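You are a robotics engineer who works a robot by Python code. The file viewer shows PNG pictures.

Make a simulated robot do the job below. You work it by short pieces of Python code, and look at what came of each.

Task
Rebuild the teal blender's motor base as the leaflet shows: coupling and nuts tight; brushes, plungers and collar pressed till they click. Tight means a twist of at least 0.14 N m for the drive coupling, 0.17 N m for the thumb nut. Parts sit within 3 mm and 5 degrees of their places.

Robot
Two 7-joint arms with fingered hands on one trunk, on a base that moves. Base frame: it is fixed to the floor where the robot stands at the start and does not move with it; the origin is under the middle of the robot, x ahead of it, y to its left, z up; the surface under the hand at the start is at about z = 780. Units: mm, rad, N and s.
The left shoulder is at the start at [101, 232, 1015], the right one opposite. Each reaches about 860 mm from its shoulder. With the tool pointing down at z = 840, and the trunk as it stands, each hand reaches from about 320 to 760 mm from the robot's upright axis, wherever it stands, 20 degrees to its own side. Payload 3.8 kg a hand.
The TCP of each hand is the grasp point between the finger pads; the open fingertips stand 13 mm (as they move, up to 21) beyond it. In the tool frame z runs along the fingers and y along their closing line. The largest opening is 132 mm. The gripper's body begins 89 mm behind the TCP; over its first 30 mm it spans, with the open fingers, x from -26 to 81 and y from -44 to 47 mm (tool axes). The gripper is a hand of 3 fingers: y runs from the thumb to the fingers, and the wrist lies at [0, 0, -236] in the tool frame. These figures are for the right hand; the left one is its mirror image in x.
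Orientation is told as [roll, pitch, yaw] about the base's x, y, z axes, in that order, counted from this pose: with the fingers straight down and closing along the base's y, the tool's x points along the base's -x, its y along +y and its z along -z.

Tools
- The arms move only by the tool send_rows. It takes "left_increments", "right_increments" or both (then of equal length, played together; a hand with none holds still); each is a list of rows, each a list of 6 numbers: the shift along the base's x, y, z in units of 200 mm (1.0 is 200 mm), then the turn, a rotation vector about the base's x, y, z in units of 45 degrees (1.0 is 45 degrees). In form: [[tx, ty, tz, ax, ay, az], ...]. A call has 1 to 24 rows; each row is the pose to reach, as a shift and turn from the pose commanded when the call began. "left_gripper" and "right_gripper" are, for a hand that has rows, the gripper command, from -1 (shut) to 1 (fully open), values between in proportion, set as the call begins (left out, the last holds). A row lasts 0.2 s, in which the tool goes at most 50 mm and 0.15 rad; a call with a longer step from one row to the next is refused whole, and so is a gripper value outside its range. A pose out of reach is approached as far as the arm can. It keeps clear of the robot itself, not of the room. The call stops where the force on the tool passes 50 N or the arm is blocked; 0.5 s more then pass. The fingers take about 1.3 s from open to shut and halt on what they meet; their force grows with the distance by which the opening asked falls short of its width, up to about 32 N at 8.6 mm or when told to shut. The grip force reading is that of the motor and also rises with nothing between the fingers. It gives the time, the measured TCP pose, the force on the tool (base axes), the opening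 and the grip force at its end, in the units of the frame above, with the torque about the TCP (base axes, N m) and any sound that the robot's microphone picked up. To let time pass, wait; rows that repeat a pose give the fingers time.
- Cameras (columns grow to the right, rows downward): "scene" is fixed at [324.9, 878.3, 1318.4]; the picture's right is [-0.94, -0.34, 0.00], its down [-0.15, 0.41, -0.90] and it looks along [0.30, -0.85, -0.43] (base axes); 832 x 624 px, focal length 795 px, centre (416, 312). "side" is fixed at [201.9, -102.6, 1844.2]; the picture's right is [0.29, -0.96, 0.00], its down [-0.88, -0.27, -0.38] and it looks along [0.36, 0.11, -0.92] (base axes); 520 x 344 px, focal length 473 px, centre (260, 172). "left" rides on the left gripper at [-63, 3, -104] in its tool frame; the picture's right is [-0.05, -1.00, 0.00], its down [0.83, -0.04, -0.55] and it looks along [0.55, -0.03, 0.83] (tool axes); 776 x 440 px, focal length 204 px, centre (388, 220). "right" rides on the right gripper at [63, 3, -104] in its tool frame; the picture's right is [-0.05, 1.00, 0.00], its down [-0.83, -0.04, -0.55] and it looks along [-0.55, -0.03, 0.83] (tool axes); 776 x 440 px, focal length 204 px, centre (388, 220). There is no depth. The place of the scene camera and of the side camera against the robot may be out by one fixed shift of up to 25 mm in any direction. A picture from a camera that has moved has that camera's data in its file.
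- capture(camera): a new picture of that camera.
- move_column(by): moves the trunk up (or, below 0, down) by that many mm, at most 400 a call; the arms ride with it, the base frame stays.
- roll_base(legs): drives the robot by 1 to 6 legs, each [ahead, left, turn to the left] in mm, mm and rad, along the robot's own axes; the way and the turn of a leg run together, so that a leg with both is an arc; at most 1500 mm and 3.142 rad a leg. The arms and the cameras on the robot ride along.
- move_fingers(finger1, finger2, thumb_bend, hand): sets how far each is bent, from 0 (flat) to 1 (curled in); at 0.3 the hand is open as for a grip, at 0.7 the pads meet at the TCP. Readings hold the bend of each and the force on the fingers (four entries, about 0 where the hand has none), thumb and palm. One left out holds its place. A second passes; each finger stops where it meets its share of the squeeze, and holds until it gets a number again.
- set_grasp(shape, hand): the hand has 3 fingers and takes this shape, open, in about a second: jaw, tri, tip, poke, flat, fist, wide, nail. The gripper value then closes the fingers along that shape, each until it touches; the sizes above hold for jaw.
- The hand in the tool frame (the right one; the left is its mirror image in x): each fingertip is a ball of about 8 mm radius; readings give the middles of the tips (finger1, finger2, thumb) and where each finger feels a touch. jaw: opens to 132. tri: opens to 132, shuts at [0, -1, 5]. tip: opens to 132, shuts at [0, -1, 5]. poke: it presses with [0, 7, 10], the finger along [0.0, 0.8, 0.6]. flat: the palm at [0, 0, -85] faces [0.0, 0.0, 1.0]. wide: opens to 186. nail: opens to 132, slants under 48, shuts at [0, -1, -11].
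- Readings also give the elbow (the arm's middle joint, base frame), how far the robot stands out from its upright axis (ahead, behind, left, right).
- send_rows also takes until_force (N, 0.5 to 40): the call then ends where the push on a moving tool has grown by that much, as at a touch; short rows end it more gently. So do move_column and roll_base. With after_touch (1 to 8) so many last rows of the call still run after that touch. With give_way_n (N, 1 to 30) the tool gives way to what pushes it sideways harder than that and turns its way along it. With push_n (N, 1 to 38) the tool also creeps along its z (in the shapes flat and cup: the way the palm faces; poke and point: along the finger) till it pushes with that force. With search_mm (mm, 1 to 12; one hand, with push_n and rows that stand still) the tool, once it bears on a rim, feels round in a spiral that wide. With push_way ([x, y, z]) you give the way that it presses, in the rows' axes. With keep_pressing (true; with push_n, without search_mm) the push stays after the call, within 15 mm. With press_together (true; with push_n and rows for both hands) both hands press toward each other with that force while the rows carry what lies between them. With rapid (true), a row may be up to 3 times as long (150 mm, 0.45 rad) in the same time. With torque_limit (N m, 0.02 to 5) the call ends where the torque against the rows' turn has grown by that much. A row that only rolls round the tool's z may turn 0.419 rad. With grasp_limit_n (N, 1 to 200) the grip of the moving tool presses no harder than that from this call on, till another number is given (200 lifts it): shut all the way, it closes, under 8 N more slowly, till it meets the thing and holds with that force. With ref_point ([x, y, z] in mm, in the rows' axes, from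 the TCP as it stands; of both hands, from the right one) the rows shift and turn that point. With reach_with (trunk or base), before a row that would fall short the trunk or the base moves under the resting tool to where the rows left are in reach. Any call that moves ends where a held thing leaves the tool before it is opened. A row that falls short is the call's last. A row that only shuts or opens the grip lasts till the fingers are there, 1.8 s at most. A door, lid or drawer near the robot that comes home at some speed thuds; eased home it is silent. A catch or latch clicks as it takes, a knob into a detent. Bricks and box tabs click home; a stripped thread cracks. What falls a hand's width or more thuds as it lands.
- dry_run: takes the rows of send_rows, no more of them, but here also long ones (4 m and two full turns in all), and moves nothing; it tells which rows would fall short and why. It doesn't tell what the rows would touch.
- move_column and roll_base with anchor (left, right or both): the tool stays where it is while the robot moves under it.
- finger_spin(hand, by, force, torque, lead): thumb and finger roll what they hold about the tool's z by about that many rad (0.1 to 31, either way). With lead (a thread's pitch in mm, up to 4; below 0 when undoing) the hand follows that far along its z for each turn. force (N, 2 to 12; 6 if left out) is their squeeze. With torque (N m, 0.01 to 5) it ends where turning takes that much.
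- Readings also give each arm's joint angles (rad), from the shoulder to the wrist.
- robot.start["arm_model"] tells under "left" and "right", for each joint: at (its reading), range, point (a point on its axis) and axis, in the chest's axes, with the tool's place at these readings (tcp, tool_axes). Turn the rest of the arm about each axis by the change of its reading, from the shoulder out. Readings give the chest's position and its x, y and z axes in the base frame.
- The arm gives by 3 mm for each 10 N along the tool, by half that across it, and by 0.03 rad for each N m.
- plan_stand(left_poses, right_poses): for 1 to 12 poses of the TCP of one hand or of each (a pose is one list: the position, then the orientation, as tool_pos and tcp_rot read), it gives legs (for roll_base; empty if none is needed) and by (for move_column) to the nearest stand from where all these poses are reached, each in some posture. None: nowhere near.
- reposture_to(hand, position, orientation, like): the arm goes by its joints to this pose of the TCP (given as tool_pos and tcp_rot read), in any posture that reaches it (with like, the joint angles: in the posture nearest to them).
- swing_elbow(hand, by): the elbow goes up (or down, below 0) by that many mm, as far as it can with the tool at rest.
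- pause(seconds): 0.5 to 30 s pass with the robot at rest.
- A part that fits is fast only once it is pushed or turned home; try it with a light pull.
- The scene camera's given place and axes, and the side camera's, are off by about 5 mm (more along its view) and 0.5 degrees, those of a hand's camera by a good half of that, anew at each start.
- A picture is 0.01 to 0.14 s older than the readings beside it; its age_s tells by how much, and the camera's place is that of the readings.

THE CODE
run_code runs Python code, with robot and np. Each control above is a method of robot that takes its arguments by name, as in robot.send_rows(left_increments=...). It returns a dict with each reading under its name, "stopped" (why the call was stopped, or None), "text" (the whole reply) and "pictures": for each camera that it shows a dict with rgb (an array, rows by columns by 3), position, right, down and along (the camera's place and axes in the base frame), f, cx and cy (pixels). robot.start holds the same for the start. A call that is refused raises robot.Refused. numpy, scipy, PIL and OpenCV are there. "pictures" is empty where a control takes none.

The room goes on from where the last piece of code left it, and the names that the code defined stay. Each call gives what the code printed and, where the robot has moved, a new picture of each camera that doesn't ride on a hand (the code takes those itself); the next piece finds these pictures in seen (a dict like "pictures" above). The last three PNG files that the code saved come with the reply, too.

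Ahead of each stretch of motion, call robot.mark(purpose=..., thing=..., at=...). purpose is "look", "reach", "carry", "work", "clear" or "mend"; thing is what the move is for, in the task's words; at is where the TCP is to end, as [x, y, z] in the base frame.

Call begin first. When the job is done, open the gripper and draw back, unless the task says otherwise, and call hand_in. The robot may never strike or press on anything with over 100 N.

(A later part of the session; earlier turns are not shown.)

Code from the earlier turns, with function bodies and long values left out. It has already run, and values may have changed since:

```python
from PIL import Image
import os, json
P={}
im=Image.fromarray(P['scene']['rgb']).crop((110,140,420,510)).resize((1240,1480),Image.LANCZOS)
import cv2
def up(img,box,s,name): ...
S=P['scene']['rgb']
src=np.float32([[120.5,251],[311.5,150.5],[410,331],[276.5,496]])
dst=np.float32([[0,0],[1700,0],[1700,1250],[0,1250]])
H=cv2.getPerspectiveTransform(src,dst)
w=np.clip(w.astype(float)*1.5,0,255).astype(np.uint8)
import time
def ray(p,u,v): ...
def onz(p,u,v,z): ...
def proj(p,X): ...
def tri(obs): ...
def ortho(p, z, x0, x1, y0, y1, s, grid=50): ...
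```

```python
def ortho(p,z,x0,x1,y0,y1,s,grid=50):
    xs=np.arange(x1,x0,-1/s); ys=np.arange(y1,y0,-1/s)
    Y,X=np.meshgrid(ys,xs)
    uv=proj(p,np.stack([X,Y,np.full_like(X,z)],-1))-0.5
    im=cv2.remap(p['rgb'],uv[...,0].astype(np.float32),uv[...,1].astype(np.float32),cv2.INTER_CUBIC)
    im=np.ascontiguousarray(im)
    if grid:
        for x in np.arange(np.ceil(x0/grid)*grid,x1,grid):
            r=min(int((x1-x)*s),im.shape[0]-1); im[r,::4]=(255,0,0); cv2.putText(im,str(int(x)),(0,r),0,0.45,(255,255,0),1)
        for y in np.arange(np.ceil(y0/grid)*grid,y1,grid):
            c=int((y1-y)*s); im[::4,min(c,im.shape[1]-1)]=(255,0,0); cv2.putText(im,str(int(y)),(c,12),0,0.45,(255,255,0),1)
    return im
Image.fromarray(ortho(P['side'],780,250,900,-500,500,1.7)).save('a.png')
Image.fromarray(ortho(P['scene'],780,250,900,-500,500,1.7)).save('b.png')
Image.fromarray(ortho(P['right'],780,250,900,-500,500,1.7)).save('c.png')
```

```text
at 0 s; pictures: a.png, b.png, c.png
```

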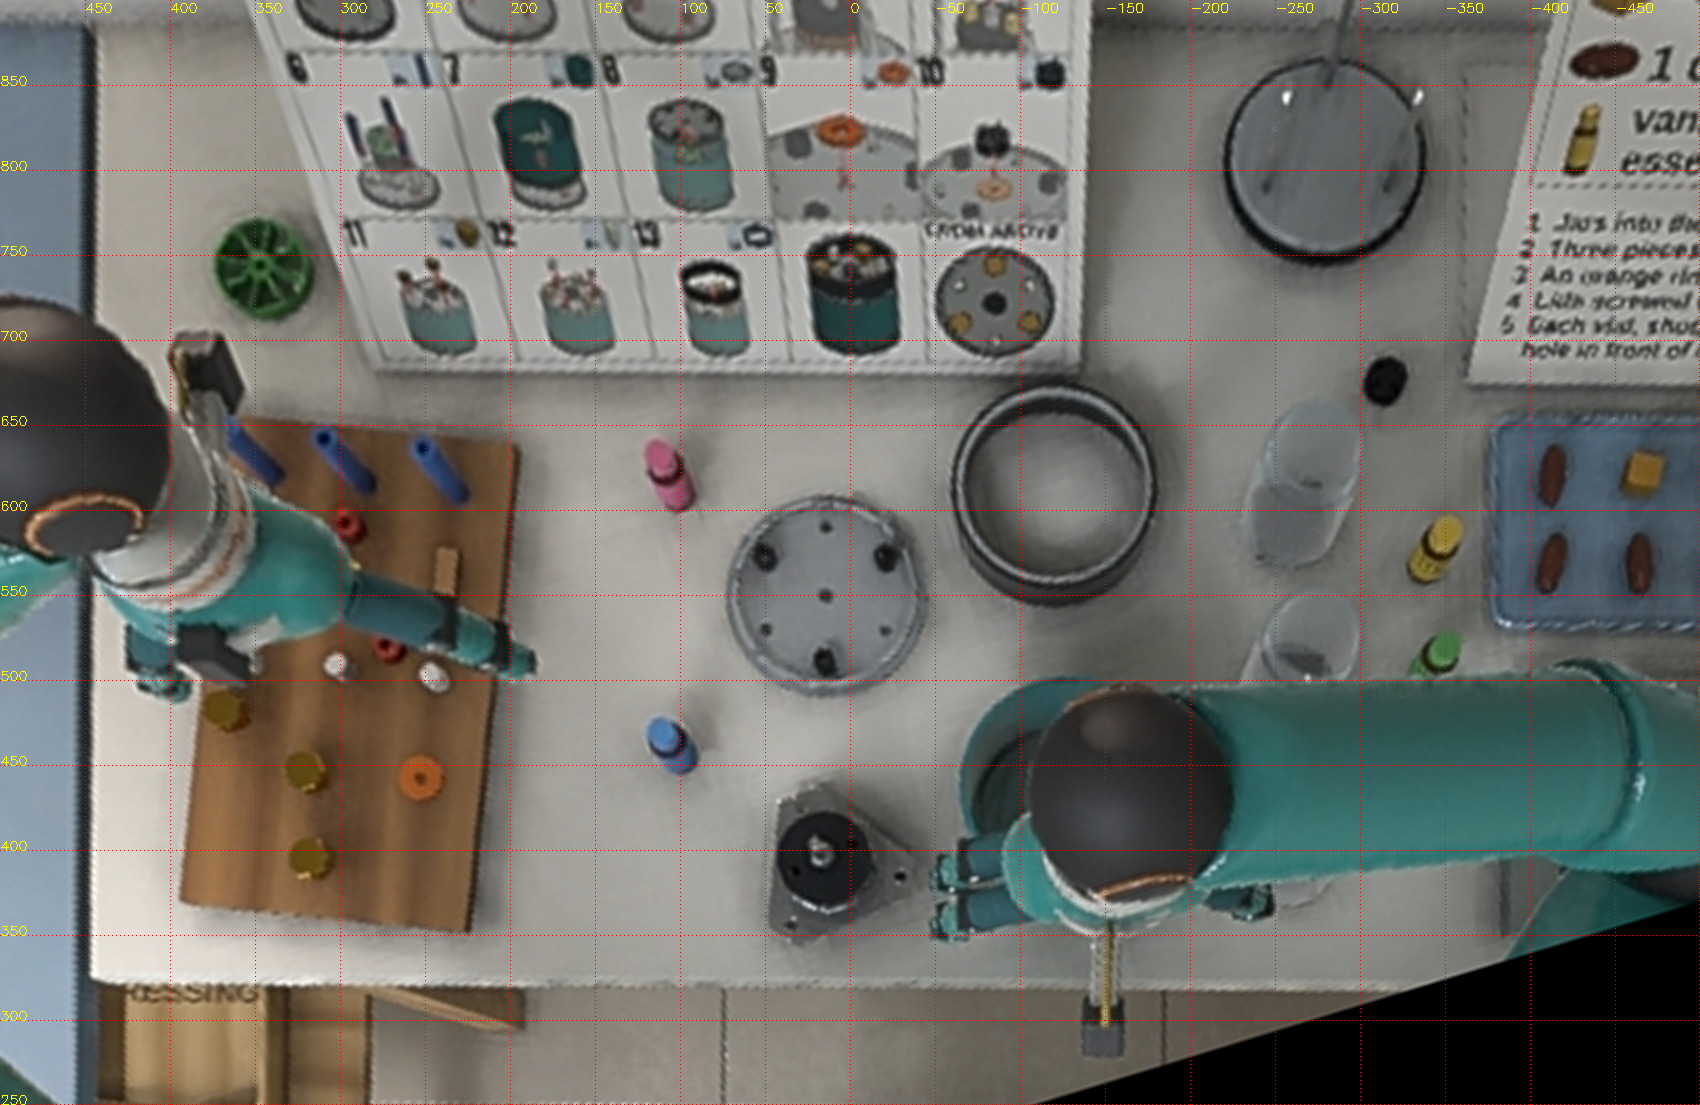

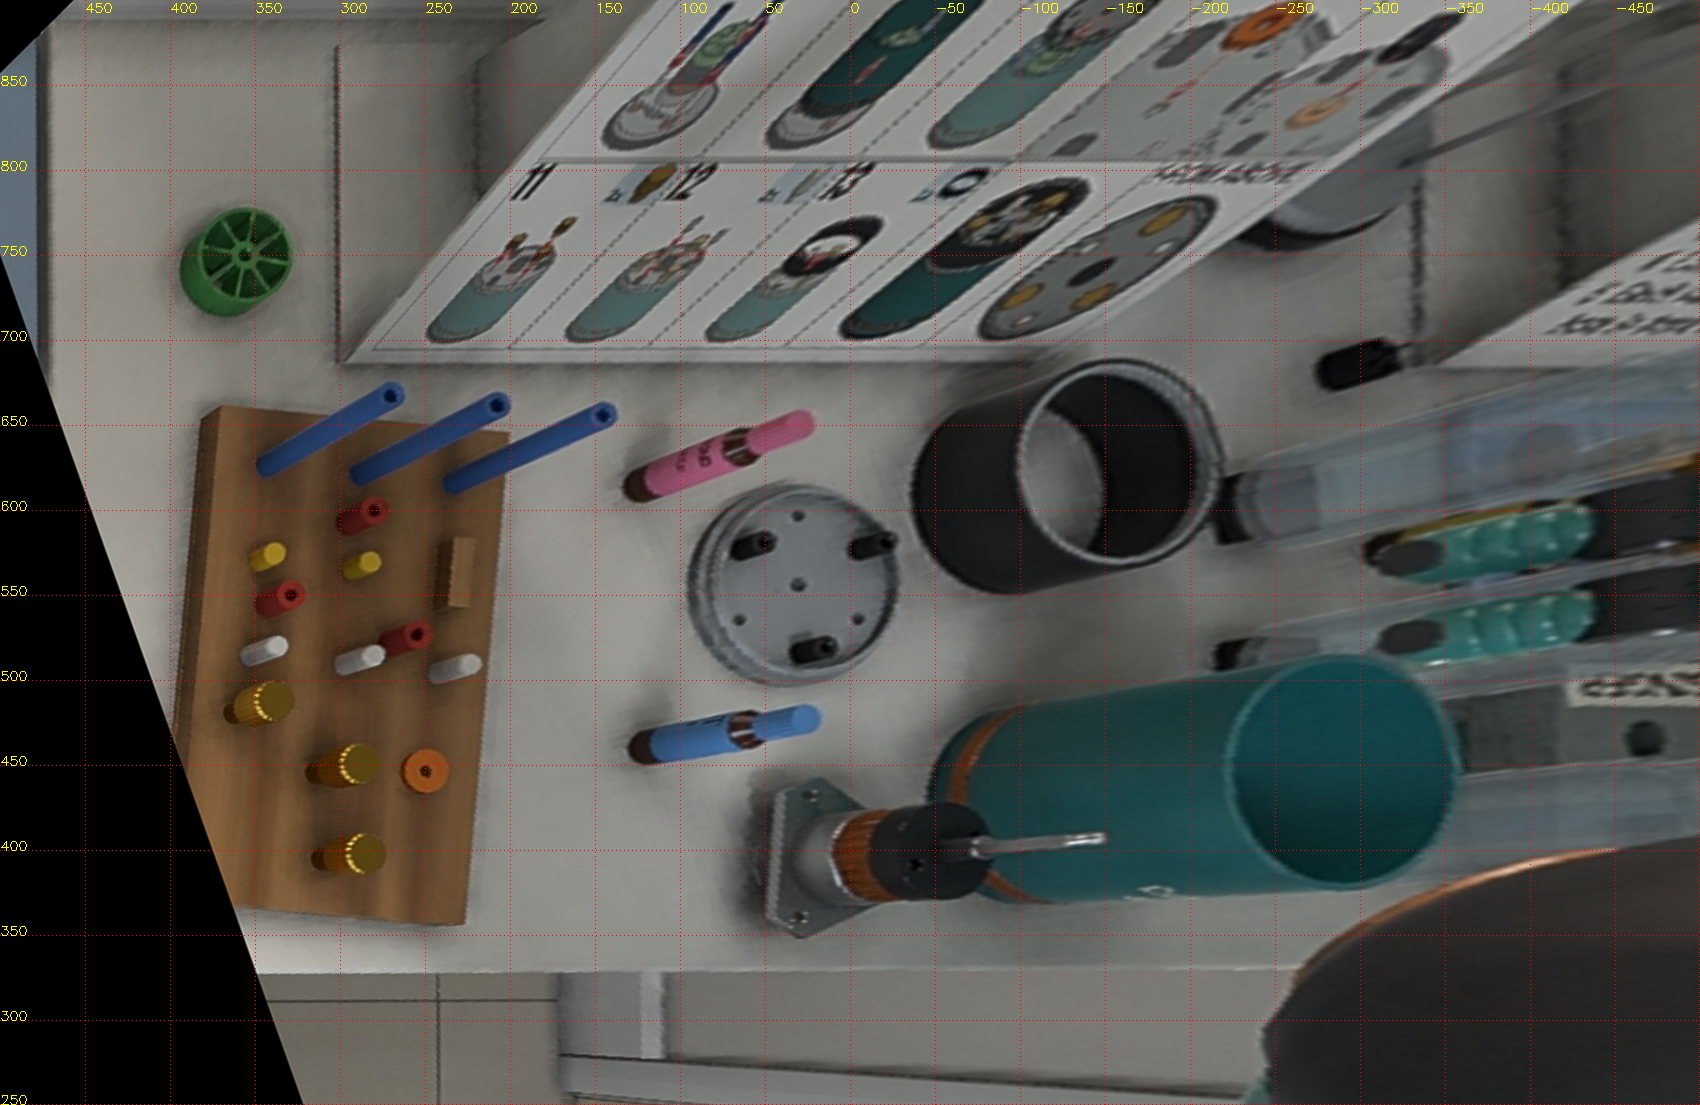

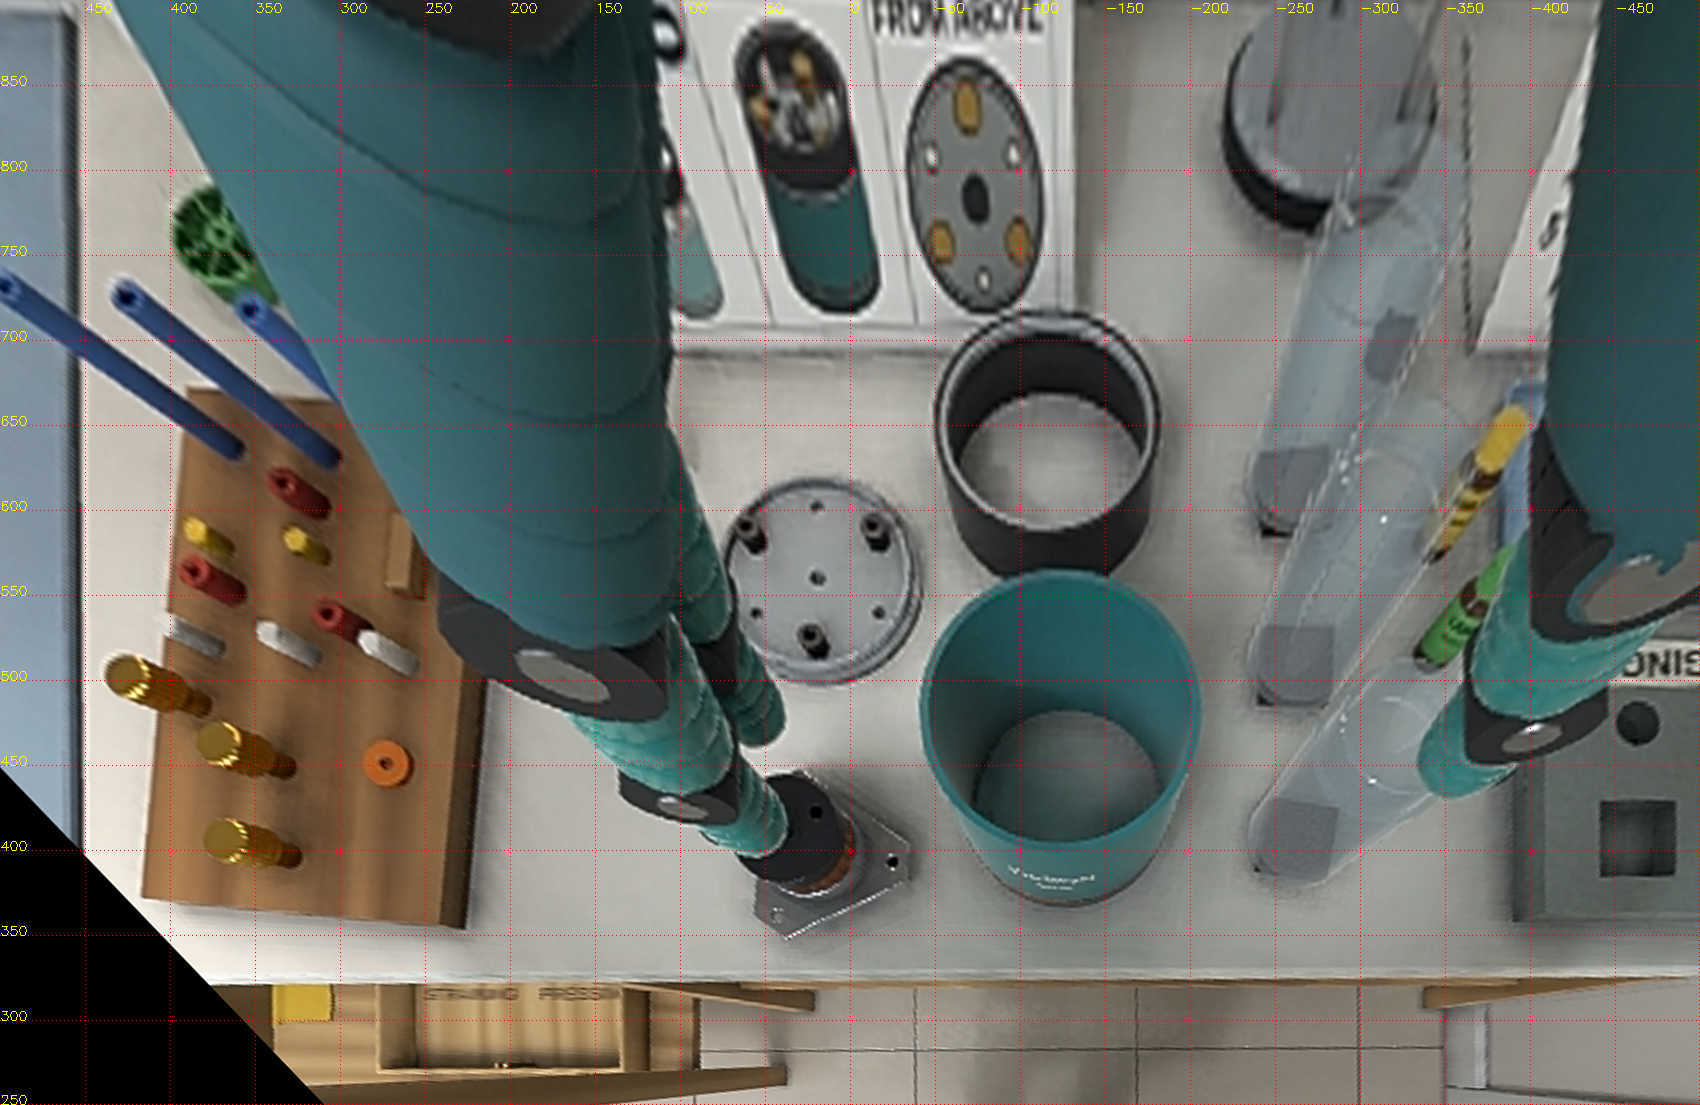

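```python
def avgcap(c,n=4):
    ims=[]
    for i in range(n):
        p=robot.capture(camera=c)['pictures'][c]; ims.append(p['rgb'].astype(float))
    p=dict(p); p['f32']=np.mean(ims,0); p['rgb']=np.clip(p['f32']+0.5,0,255).astype(np.uint8); p['sd']=np.std(ims,0).mean()
    return p
for c in P:
    P[c]=avgcap(c,6); print(c,P[c]['sd'],P[c]['position'],P[c]['along'])
def zoom(p,box,s,gain=1.0,pts=None,lines=None,tick=10,gamma=1.0):
    x0,y0,x1,y1=[int(round(b)) for b in box]
    M=np.array([[s,0,-x0*s+ (s-1)/2],[0,s,-y0*s+(s-1)/2]],float)
    im=cv2.warpAffine(p['rgb'],M,(int((x1-x0)*s),int((y1-y0)*s)),flags=cv2.INTER_CUBIC)
    im=np.clip(255*(im/255.*gain)**gamma,0,255).astype(np.uint8)
    if tick:
        for x in range(-(-x0//tick)*tick,x1,tick):
            c=int((x-x0)*s); cv2.line(im,(c,0),(c,7),(255,255,0),1); cv2.putText(im,str(x),(c+1,18),0,0.38,(255,255,0),1)
        for y in range(-(-y0//tick)*tick,y1,tick):
            r=int((y-y0)*s); cv2.line(im,(0,r),(7,r),(255,255,0),1); cv2.putText(im,str(y),(8,r+4),0,0.38,(255,255,0),1)
    if lines:
        for L in lines:
            col=(255,0,255)
            if isinstance(L,tuple): L,col=L
            q=((np.asarray(L)-[x0,y0])*s*16).astype(np.int32)
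            cv2.polylines(im,[q],False,col,1,cv2.LINE_AA,4)
    if pts is not None:
        for q in pts:
            c=((np.asarray(q)-[x0,y0])*s).astype(int); cv2.drawMarker(im,(int(c[0]),int(c[1])),(0,255,0),cv2.MARKER_CROSS,9,1)
    return im
def save(im,n): Image.fromarray(im).save(n)
def hcat(ims):
    h=max(i.shape[0] for i in ims); return np.hstack([np.pad(i,((0,h-i.shape[0]),(0,4),(0,0))) for i in ims])
def vcat(ims):
    w=max(i.shape[1] for i in ims); return np.vstack([np.pad(i,((0,4),(0,w-i.shape[1]),(0,0))) for i in ims])
save(zoom(P['scene'],(400,270,650,460),6,1.4),'a.png')
save(hcat([zoom(P['scene'],(350,190,470,310),7,1.5),zoom(P['side'],(360,90,440,210),7,1.3)]),'b.png')
save(zoom(P['scene'],(280,410,590,610),5,1.4),'c.png')
```

```text
scene 0.662873911523491 [ 324.9  878.3 1318.4] [ 0.3026 -0.8483 -0.4345]
side 0.7004770377658018 [ 201.9 -102.6 1844.2] [ 0.3645  0.1114 -0.9245]
left 4.408755489336779 [ 499.9  201.2 1174.9] [-0.5545 -0.03   -0.8316]
right 4.338894450434202 [ 280.7 -136.4 1095.5] [ 0.556  -0.0276 -0.8307]
at 0 s; pictures: a.png, b.png, c.png
```

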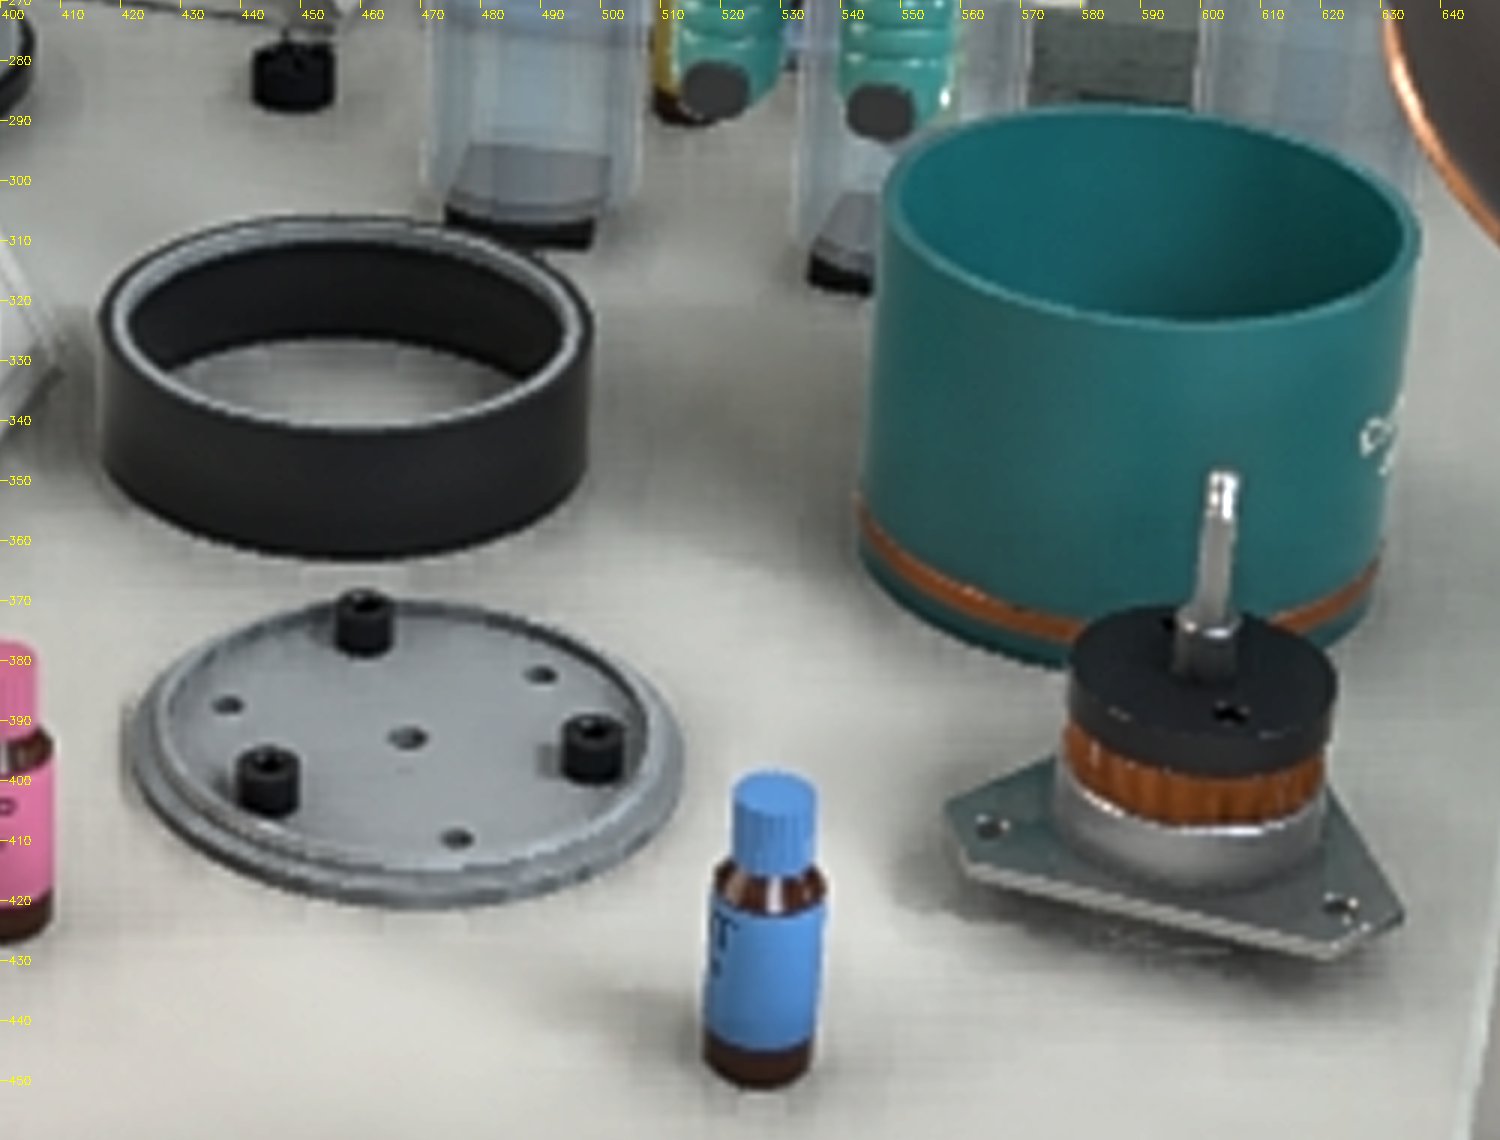

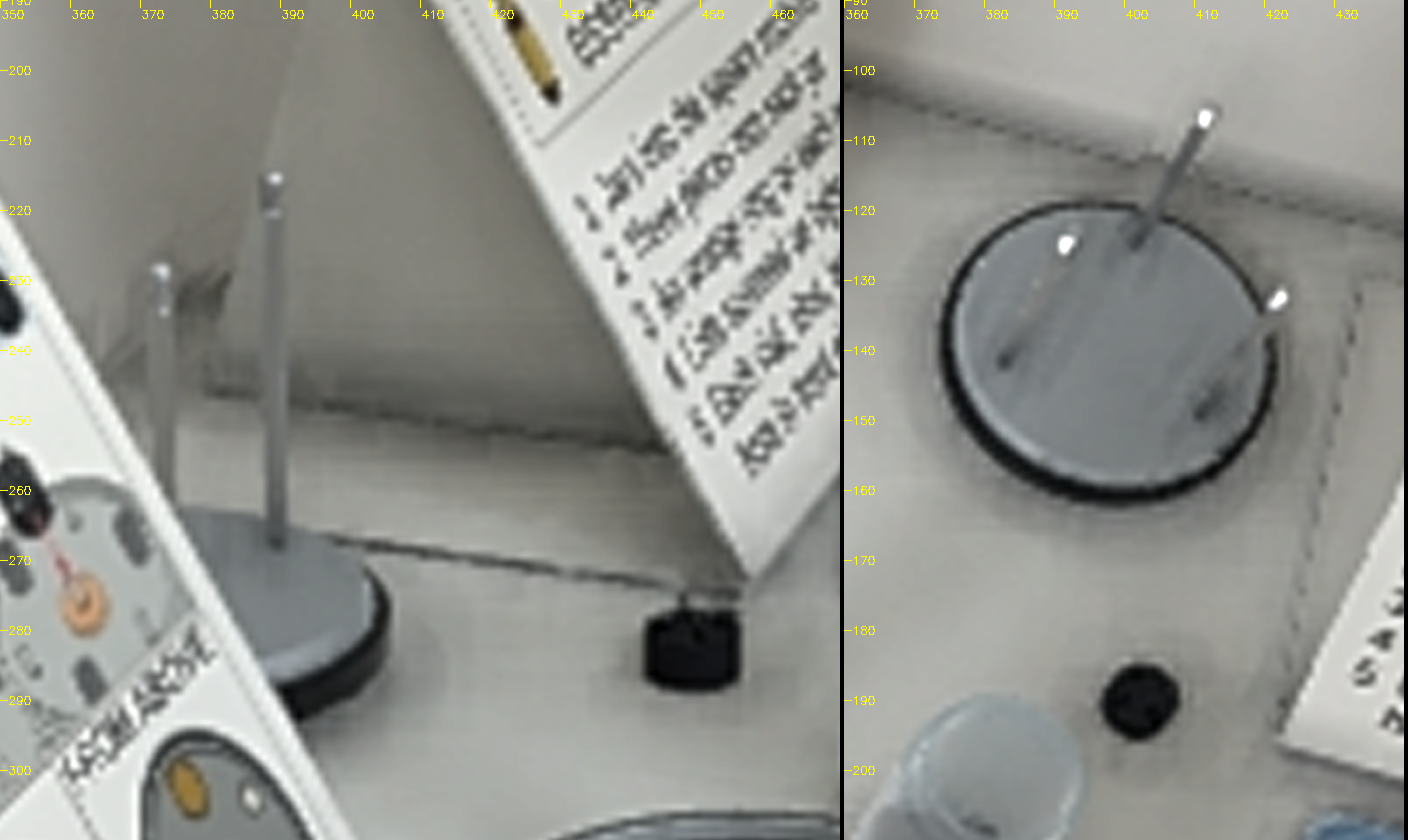

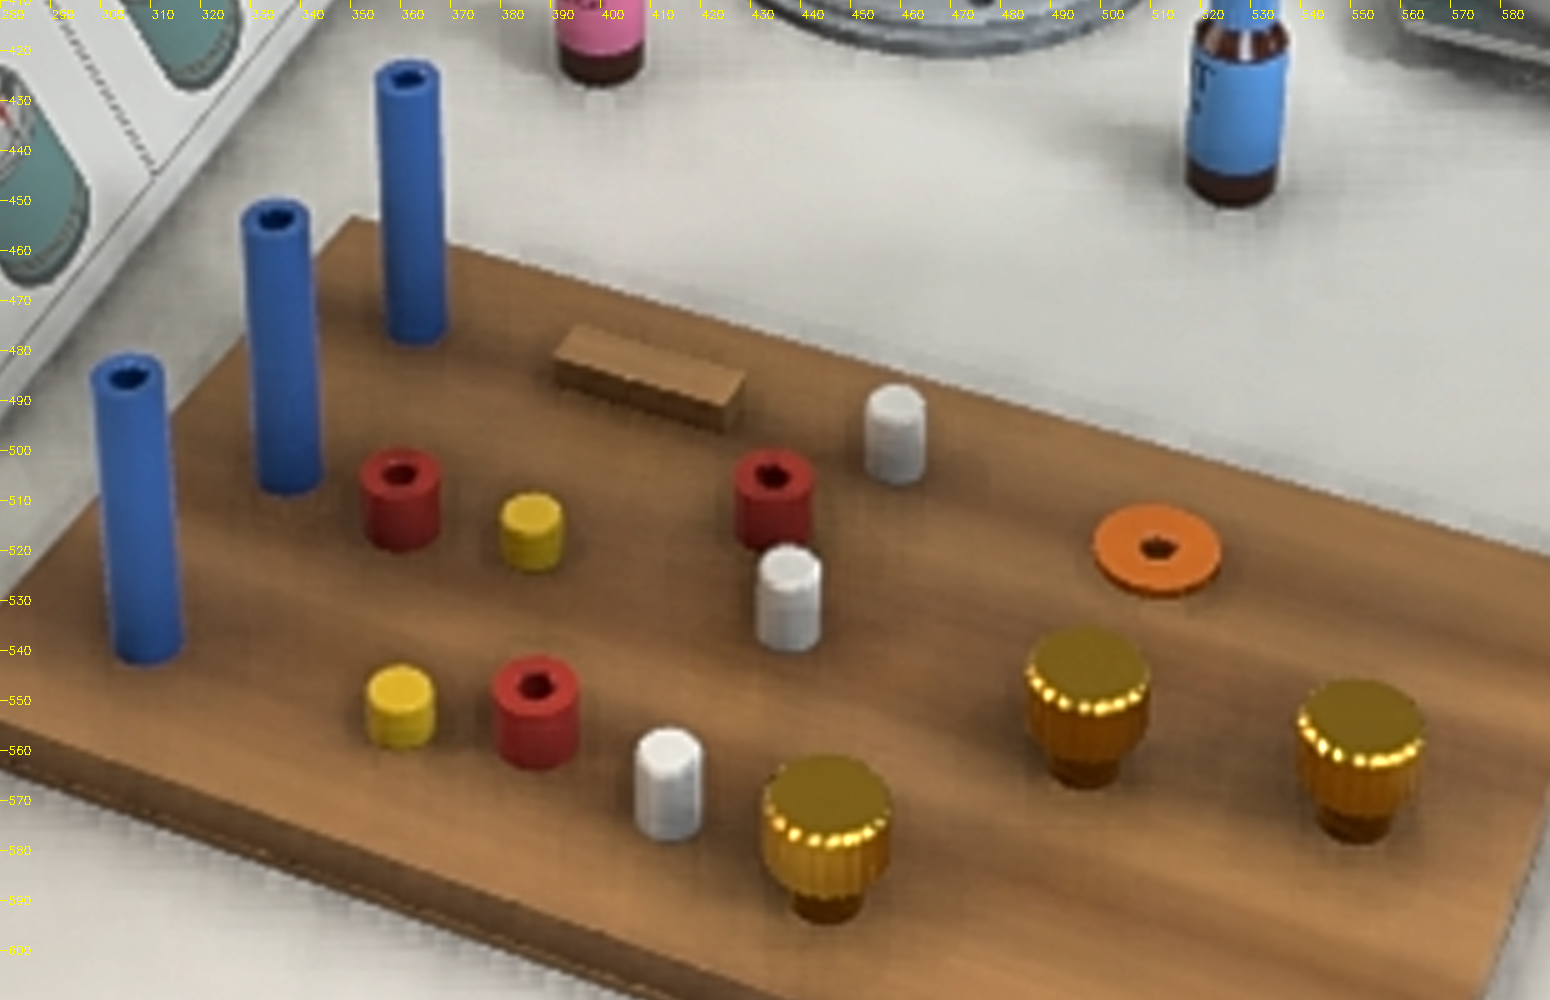

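```python
save(zoom(P['side'],(70,110,350,300),6,1.2),'a.png')
save(zoom(P['left'],(250,0,670,200),4,1.4,tick=20),'b.png')
save(zoom(P['right'],(310,110,776,380),3.6,1.1,tick=20),'c.png')
```

```text
at 0 s; pictures: a.png, b.png, c.png
```

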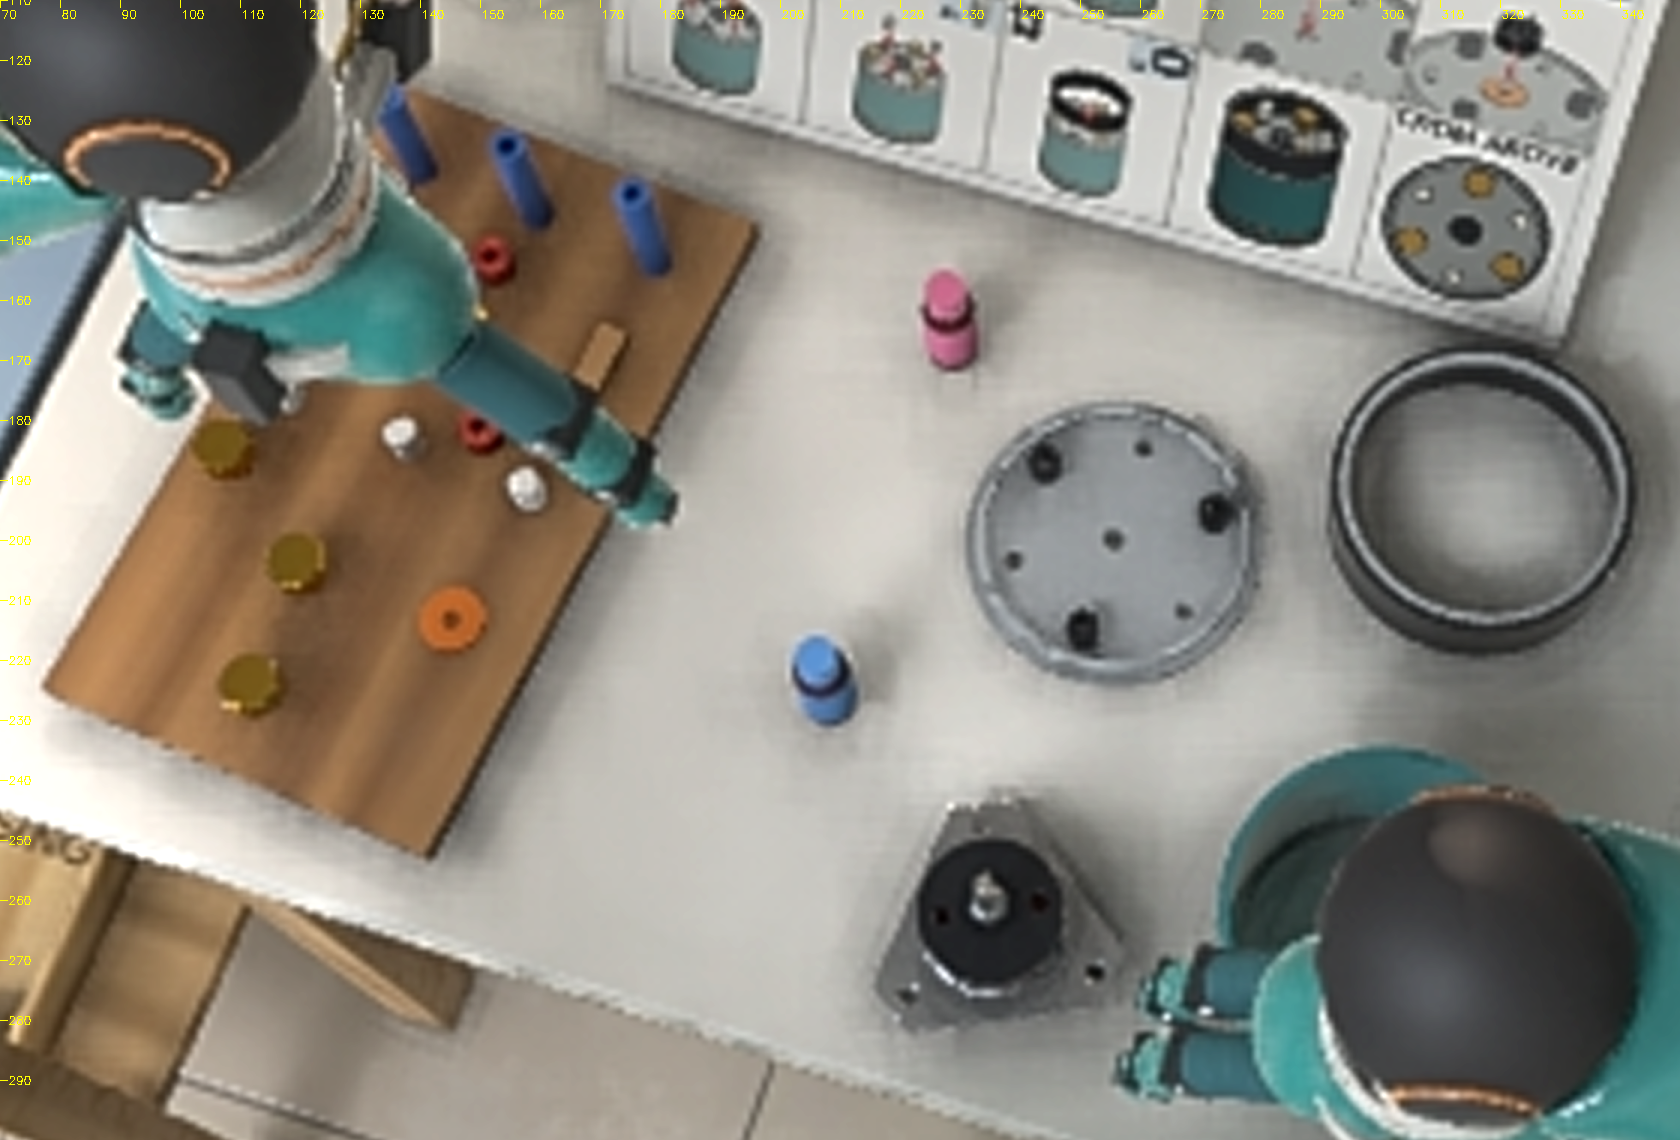

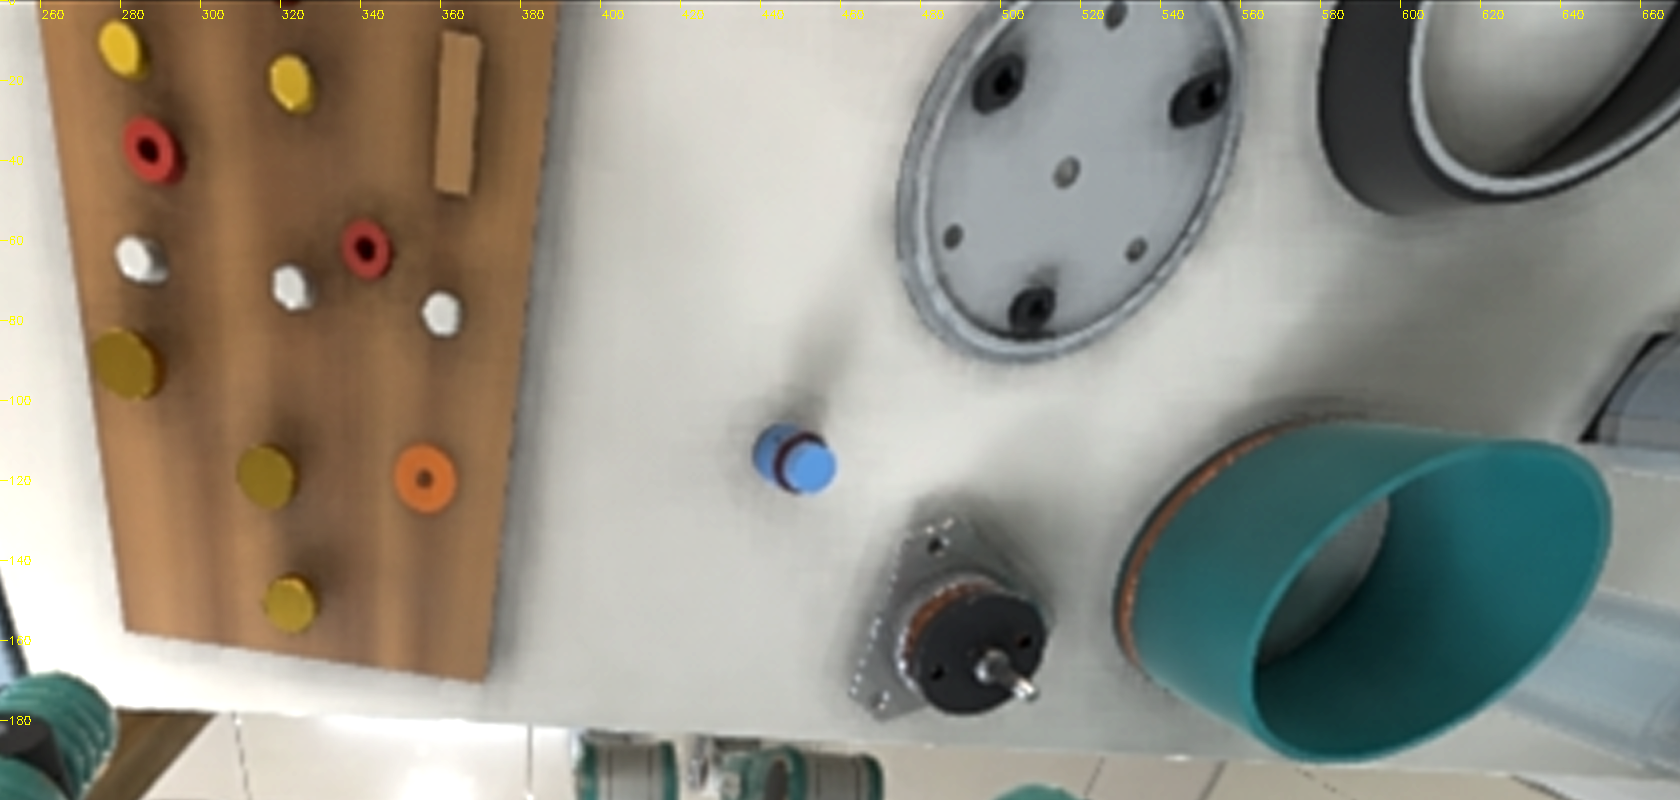

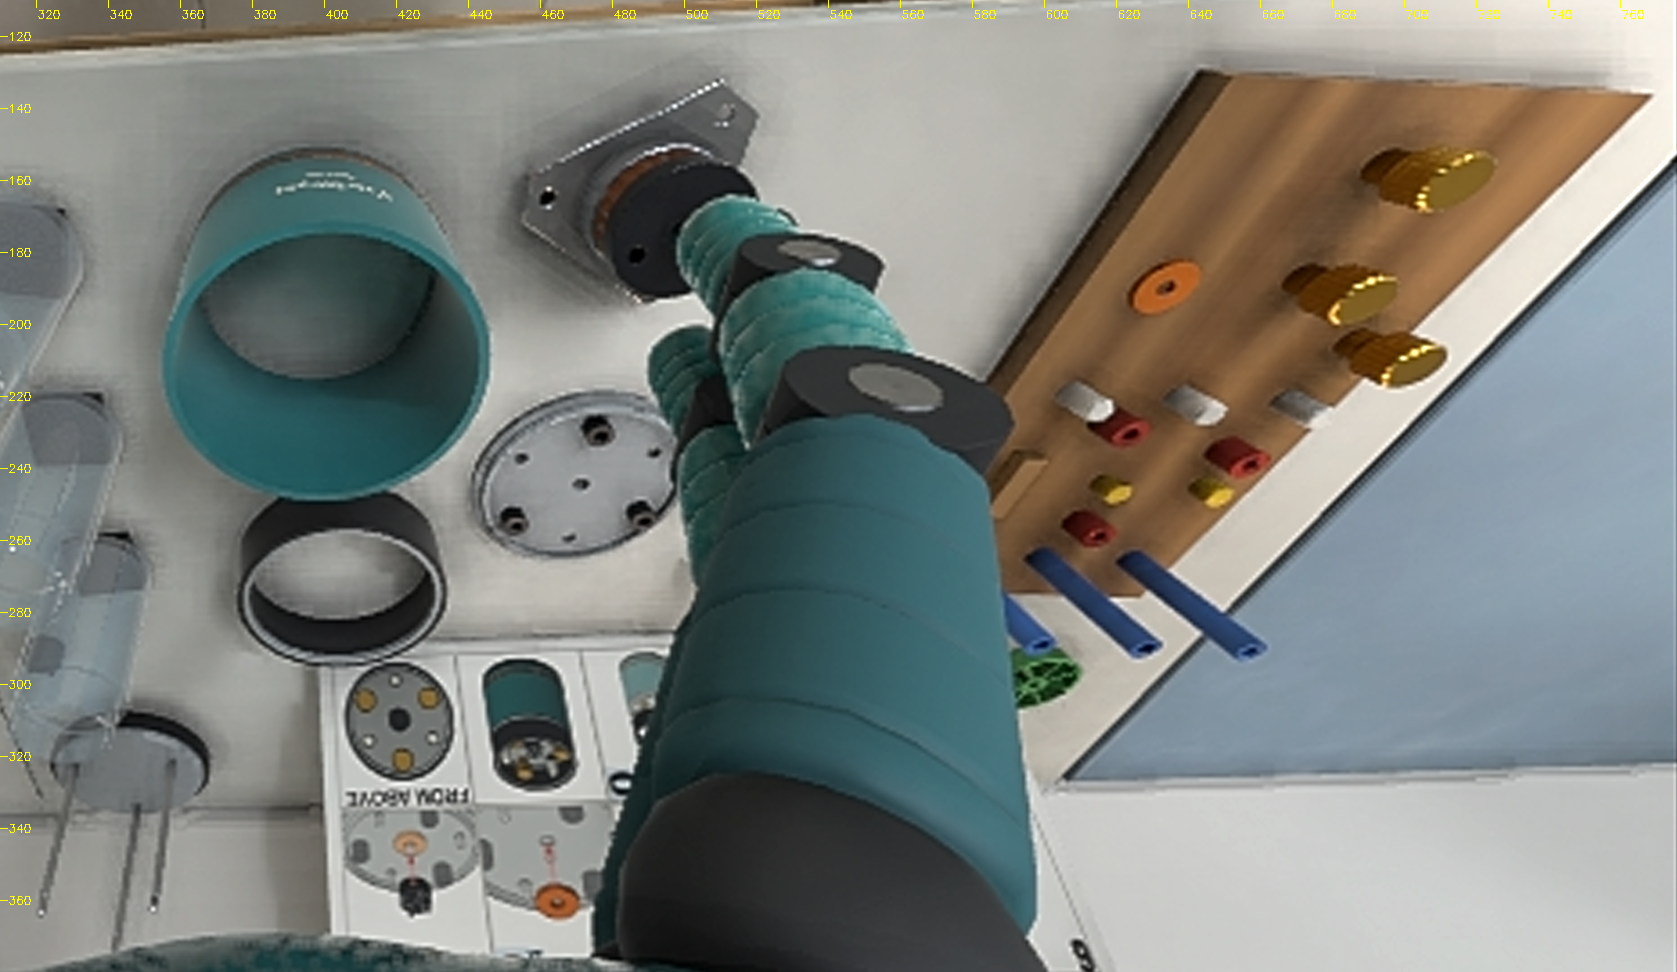

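```python
from scipy.optimize import least_squares
from scipy.spatial.transform import Rotation as Rot
O={'scene':dict(pc=(467.83,393.0),pA=(438.17,387.67),pB=(490,382.5),pC=(476.17,409.67),m1=(564.83,407.83),m2=(623.33,421.0),bn=(604.83,388.83),sh=(603.8,349.7),bb=(529.17,402.2),
 b1=(361.6,425.6),b2=(335.2,453.6),b3=(305.6,485.4),r1=(360,504.6),r2=(434.6,505.2),r3=(387.2,547),w=(511.6,519.6),n1=(445.6,568.8),n2=(497.6,543),n3=(552.4,553.6),w1=(459.2,490.4),w2=(438,523),w3=(413.8,559.8),y1=(386.4,512.4),y2=(360,547.6),tfr=(350.8,453),rodR=(388.9,215.4),rodL=(372.9,228.6),fR=(389.4,267.9)),
'side':dict(pc=(255.5,199.83),pA=(260.5,184.67),pB=(267.17,211.83),pC=(239,203.33),m2=(221.33,275.83),m3=(252.5,272),bn=(226.83,262.5),bf=(243,260.33),bb=(206,219.2),b1=(175.17,142.17),b2=(154.5,134.33),r1=(151.67,152.67),w=(145.17,213.33),n2=(119.2,203.3),n3=(111.5,223.5),n1=(106.8,184.3),tfr=(196.2,148),tnr=(141.7,253),tnl=(77.2,224.3),rodL=(391.7,124.7),rodR=(422,132.7),fR=(411.6,148.9)),
'left':dict(pc=(516.5,43),pA=(529,3.5),pB=(534,62.25),pC=(488.25,59),m1=(483.75,136.25),m2=(470,174.5),bn=(484.25,168),bf=(506.25,160.25),sh=(506.75,172.25),bb=(452.75,116.75),r2=(341.5,62),r3=(287,37.25),w=(356,119.75),n1=(280.5,90.75),n2=(316,119),n3=(322.25,151.25),w1=(360,78.25),w2=(322.25,71.5),w3=(283.25,64.25),y1=(322.25,20),y2=(279.75,11.5),tnr=(371.75,170.25),tnl=(281.25,157.5)),
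'right':dict(pc=(471.4,244.4),pA=(468.1,259.4),pB=(454.7,237.2),pC=(491.7,235.8),m3=(461.9,164.4),m2=(511.1,141.1),bf=(486.7,180.8),w=(633.9,190),b1=(599.2,288.9),b2=(628.3,290),b3=(657.2,291.4),r1=(614.7,258.3),r2=(623.6,230.6),r3=(656.9,238.9),n3=(715.8,160.6),n2=(689.4,192.8),n1=(703.9,211.4),tnr=(652.2,131.1),tnl=(768.9,136.4),rodR=(321.4,363.6),rodL=(352.5,362.5))}
P0={c:dict(P[c]) for c in P}
def adj(p,d):
    q=dict(p); R=Rot.from_rotvec(d[3:6]).as_matrix()
    q['position']=np.array(p['position'])+d[:3]
    for k in ('right','down','along'): q[k]=R@np.array(p[k])
    return q
names=sorted({k for c in O for k in O[c]})
X0=np.array([tri([(P0[c],*O[c][k]) for c in O if k in O[c]])[0] for k in names])
cams=list(O)
def res(x):
    D=x[:24].reshape(4,6); X=x[24:].reshape(-1,3); r=[]
    for i,c in enumerate(cams):
        q=adj(P0[c],D[i])
        for k,uv in O[c].items(): r+=list((proj(q,X[names.index(k)])-uv)/(1 if k.startswith('rod') else 0.3))
        r+=list(D[i][:3]/(15 if i<2 else 2))+list(D[i][3:]/(0.009 if i<2 else 0.005))
    for grp in (['pc','pA','pB','pC'],['m1','m2','m3'],['b1','b2','b3'],['r1','r2','r3'],['n1','n2','n3'],['w1','w2','w3'],['tfr','tnr','tnl'],['y1','y2'],['rodL','rodR']):
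        z=X[[names.index(k) for k in grp],2]; r+=list((z-z.mean())/0.1)
    return np.array(r)
s=least_squares(res,np.r_[np.zeros(24),X0.ravel()],loss='soft_l1')
D0=s.x[:24].reshape(4,6); XX=dict(zip(names,s.x[24:].reshape(-1,3)))
np.set_printoptions(precision=2,suppress=True,linewidth=150)
for i,c in enumerate(cams):
    P[c]=adj(P0[c],D0[i]); print(c,D0[i][:3],np.degrees(D0[i][3:]))
for k in names: print(k,XX[k],[ (c[:2],np.round(proj(P[c],XX[k])-O[c][k],1).tolist()) for c in O if k in O[c]])
```

```text
scene [ 1.33 -0.85  6.04] [-0.26 -0.12 -0.24]
side [ 2.12 -0.63 18.97] [-0.09 -0.08  0.27]
left [-1.61  0.08  1.06] [0.01 0.06 0.02]
right [ 1.49 -0.05 -1.59] [ 0.11 -0.09 -0.23]
b1 [614.36 232.29 856.53] [('sc', [-0.0, 0.1]), ('si', [-0.0, 0.3]), ('ri', [-0.1, 0.2])]
b2 [619.75 286.96 856.53] [('sc', [-0.0, 0.0]), ('si', [-0.0, 0.1]), ('ri', [-0.0, -0.1])]
b3 [625.06 341.92 856.51] [('sc', [-0.1, -0.2]), ('ri', [0.1, -0.7])]
bb [462.48 102.69 840.47] [('sc', [-0.2, 0.1]), ('si', [-0.3, -0.0]), ('le', [0.4, 0.4])]
bf [401.02  -5.83 830.88] [('si', [0.3, -0.0]), ('le', [-0.0, -0.0]), ('ri', [0.1, -0.1])]
bn [385.67  27.23 830.87] [('sc', [0.0, -0.0]), ('si', [-0.0, 0.0]), ('le', [0.0, -0.1])]
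fR [ 796.11 -316.55  798.76] [('sc', [-0.1, -0.0]), ('si', [-0.0, 0.1])]
m1 [430.63  28.07 794.88] [('sc', [0.1, 0.2]), ('le', [0.1, -0.1])]
m2 [359.33  33.41 794.86] [('sc', [0.0, -0.1]), ('si', [0.1, 0.3]), ('le', [-0.3, 0.0]), ('ri', [0.0, 0.3])]
m3 [388.9  -30.7  794.86] [('si', [0.1, 0.1]), ('ri', [0.1, 0.0])]
n1 [480.42 361.17 815.96] [('sc', [0.1, 0.2]), ('si', [-0.1, -0.3]), ('le', [-0.0, 0.4]), ('ri', [-0.4, 0.3])]
n2 [445.14 313.44 815.91] [('sc', [0.0, -0.1]), ('si', [-0.0, -0.1]), ('le', [0.1, 0.1]), ('ri', [0.2, 0.6])]
n3 [394.77 310.55 815.95] [('sc', [0.1, -0.0]), ('si', [-0.1, -0.0]), ('le', [-0.4, 0.1]), ('ri', [-0.2, -0.0])]
pA [598.83  15.93 784.02] [('sc', [0.0, -0.1]), ('si', [-0.0, 0.1]), ('le', [-0.2, -0.1]), ('ri', [-0.2, -0.2])]
pB [537.62 -19.58 784.01] [('sc', [0.2, -0.1]), ('si', [-0.1, -0.1]), ('le', [-0.0, -0.1]), ('ri', [-0.0, 0.0])]
pC [537.52  51.31 784.02] [('sc', [-0.2, -0.1]), ('si', [-0.1, 0.1]), ('le', [-0.0, 0.1]), ('ri', [-0.1, -0.2])]
pc [558.06  16.11 784.01] [('sc', [0.1, -0.0]), ('si', [-0.1, -0.0]), ('le', [-0.0, -0.1]), ('ri', [-0.0, 0.1])]
r1 [591.77 293.6  805.54] [('sc', [0.0, 0.0]), ('si', [0.2, 0.2]), ('ri', [0.2, 0.5])]
r2 [520.75 269.52 805.55] [('sc', [-0.0, -0.0]), ('le', [0.0, -0.1]), ('ri', [0.0, -0.2])]
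r3 [543.73 341.71 805.56] [('sc', [-0.0, 0.1]), ('le', [0.2, -0.1]), ('ri', [0.1, -0.1])]
rodL [ 792.96 -242.04  895.33] [('sc', [0.6, 0.4]), ('si', [0.2, -1.0]), ('ri', [0.1, 0.3])]
rodR [ 792.92 -312.33  895.33] [('sc', [0.4, 0.4]), ('si', [0.1, -0.9]), ('ri', [-0.1, -0.0])]
sh [393.6   11.97 874.79] [('sc', [-0.3, 0.1]), ('le', [0.1, 1.0])]
tfr [643.79 198.63 792.11] [('sc', [0.1, -0.0]), ('si', [-0.0, -0.7])]
tnl [372.8  395.25 792.11] [('si', [0.1, 0.3]), ('le', [0.1, -0.3]), ('ri', [0.1, 0.1])]
tnr [356.36 225.68 792.13] [('si', [-0.1, -0.5]), ('le', [-0.2, 0.1]), ('ri', [-0.3, -0.2])]
w [445.2  252.52 794.81] [('sc', [-0.0, -0.0]), ('si', [0.3, -0.0]), ('le', [0.1, -0.3]), ('ri', [0.2, -0.6])]
w1 [502.9  242.98 808.93] [('sc', [0.1, 0.0]), ('le', [-0.0, -0.1])]
w2 [508.   297.7  808.93] [('sc', [0.1, 0.0]), ('le', [0.0, -0.1])]
w3 [513.4  352.59 808.93] [('sc', [0.0, -0.0]), ('le', [-0.0, -0.0])]
y1 [563.97 292.37 802.26] [('sc', [-0.1, 0.1]), ('le', [0.1, 0.1])]
y2 [569.12 347.27 802.24] [('sc', [-0.0, -0.1]), ('le', [-0.1, 0.1])]
at 0 s; pictures: none, as the robot has not moved
```

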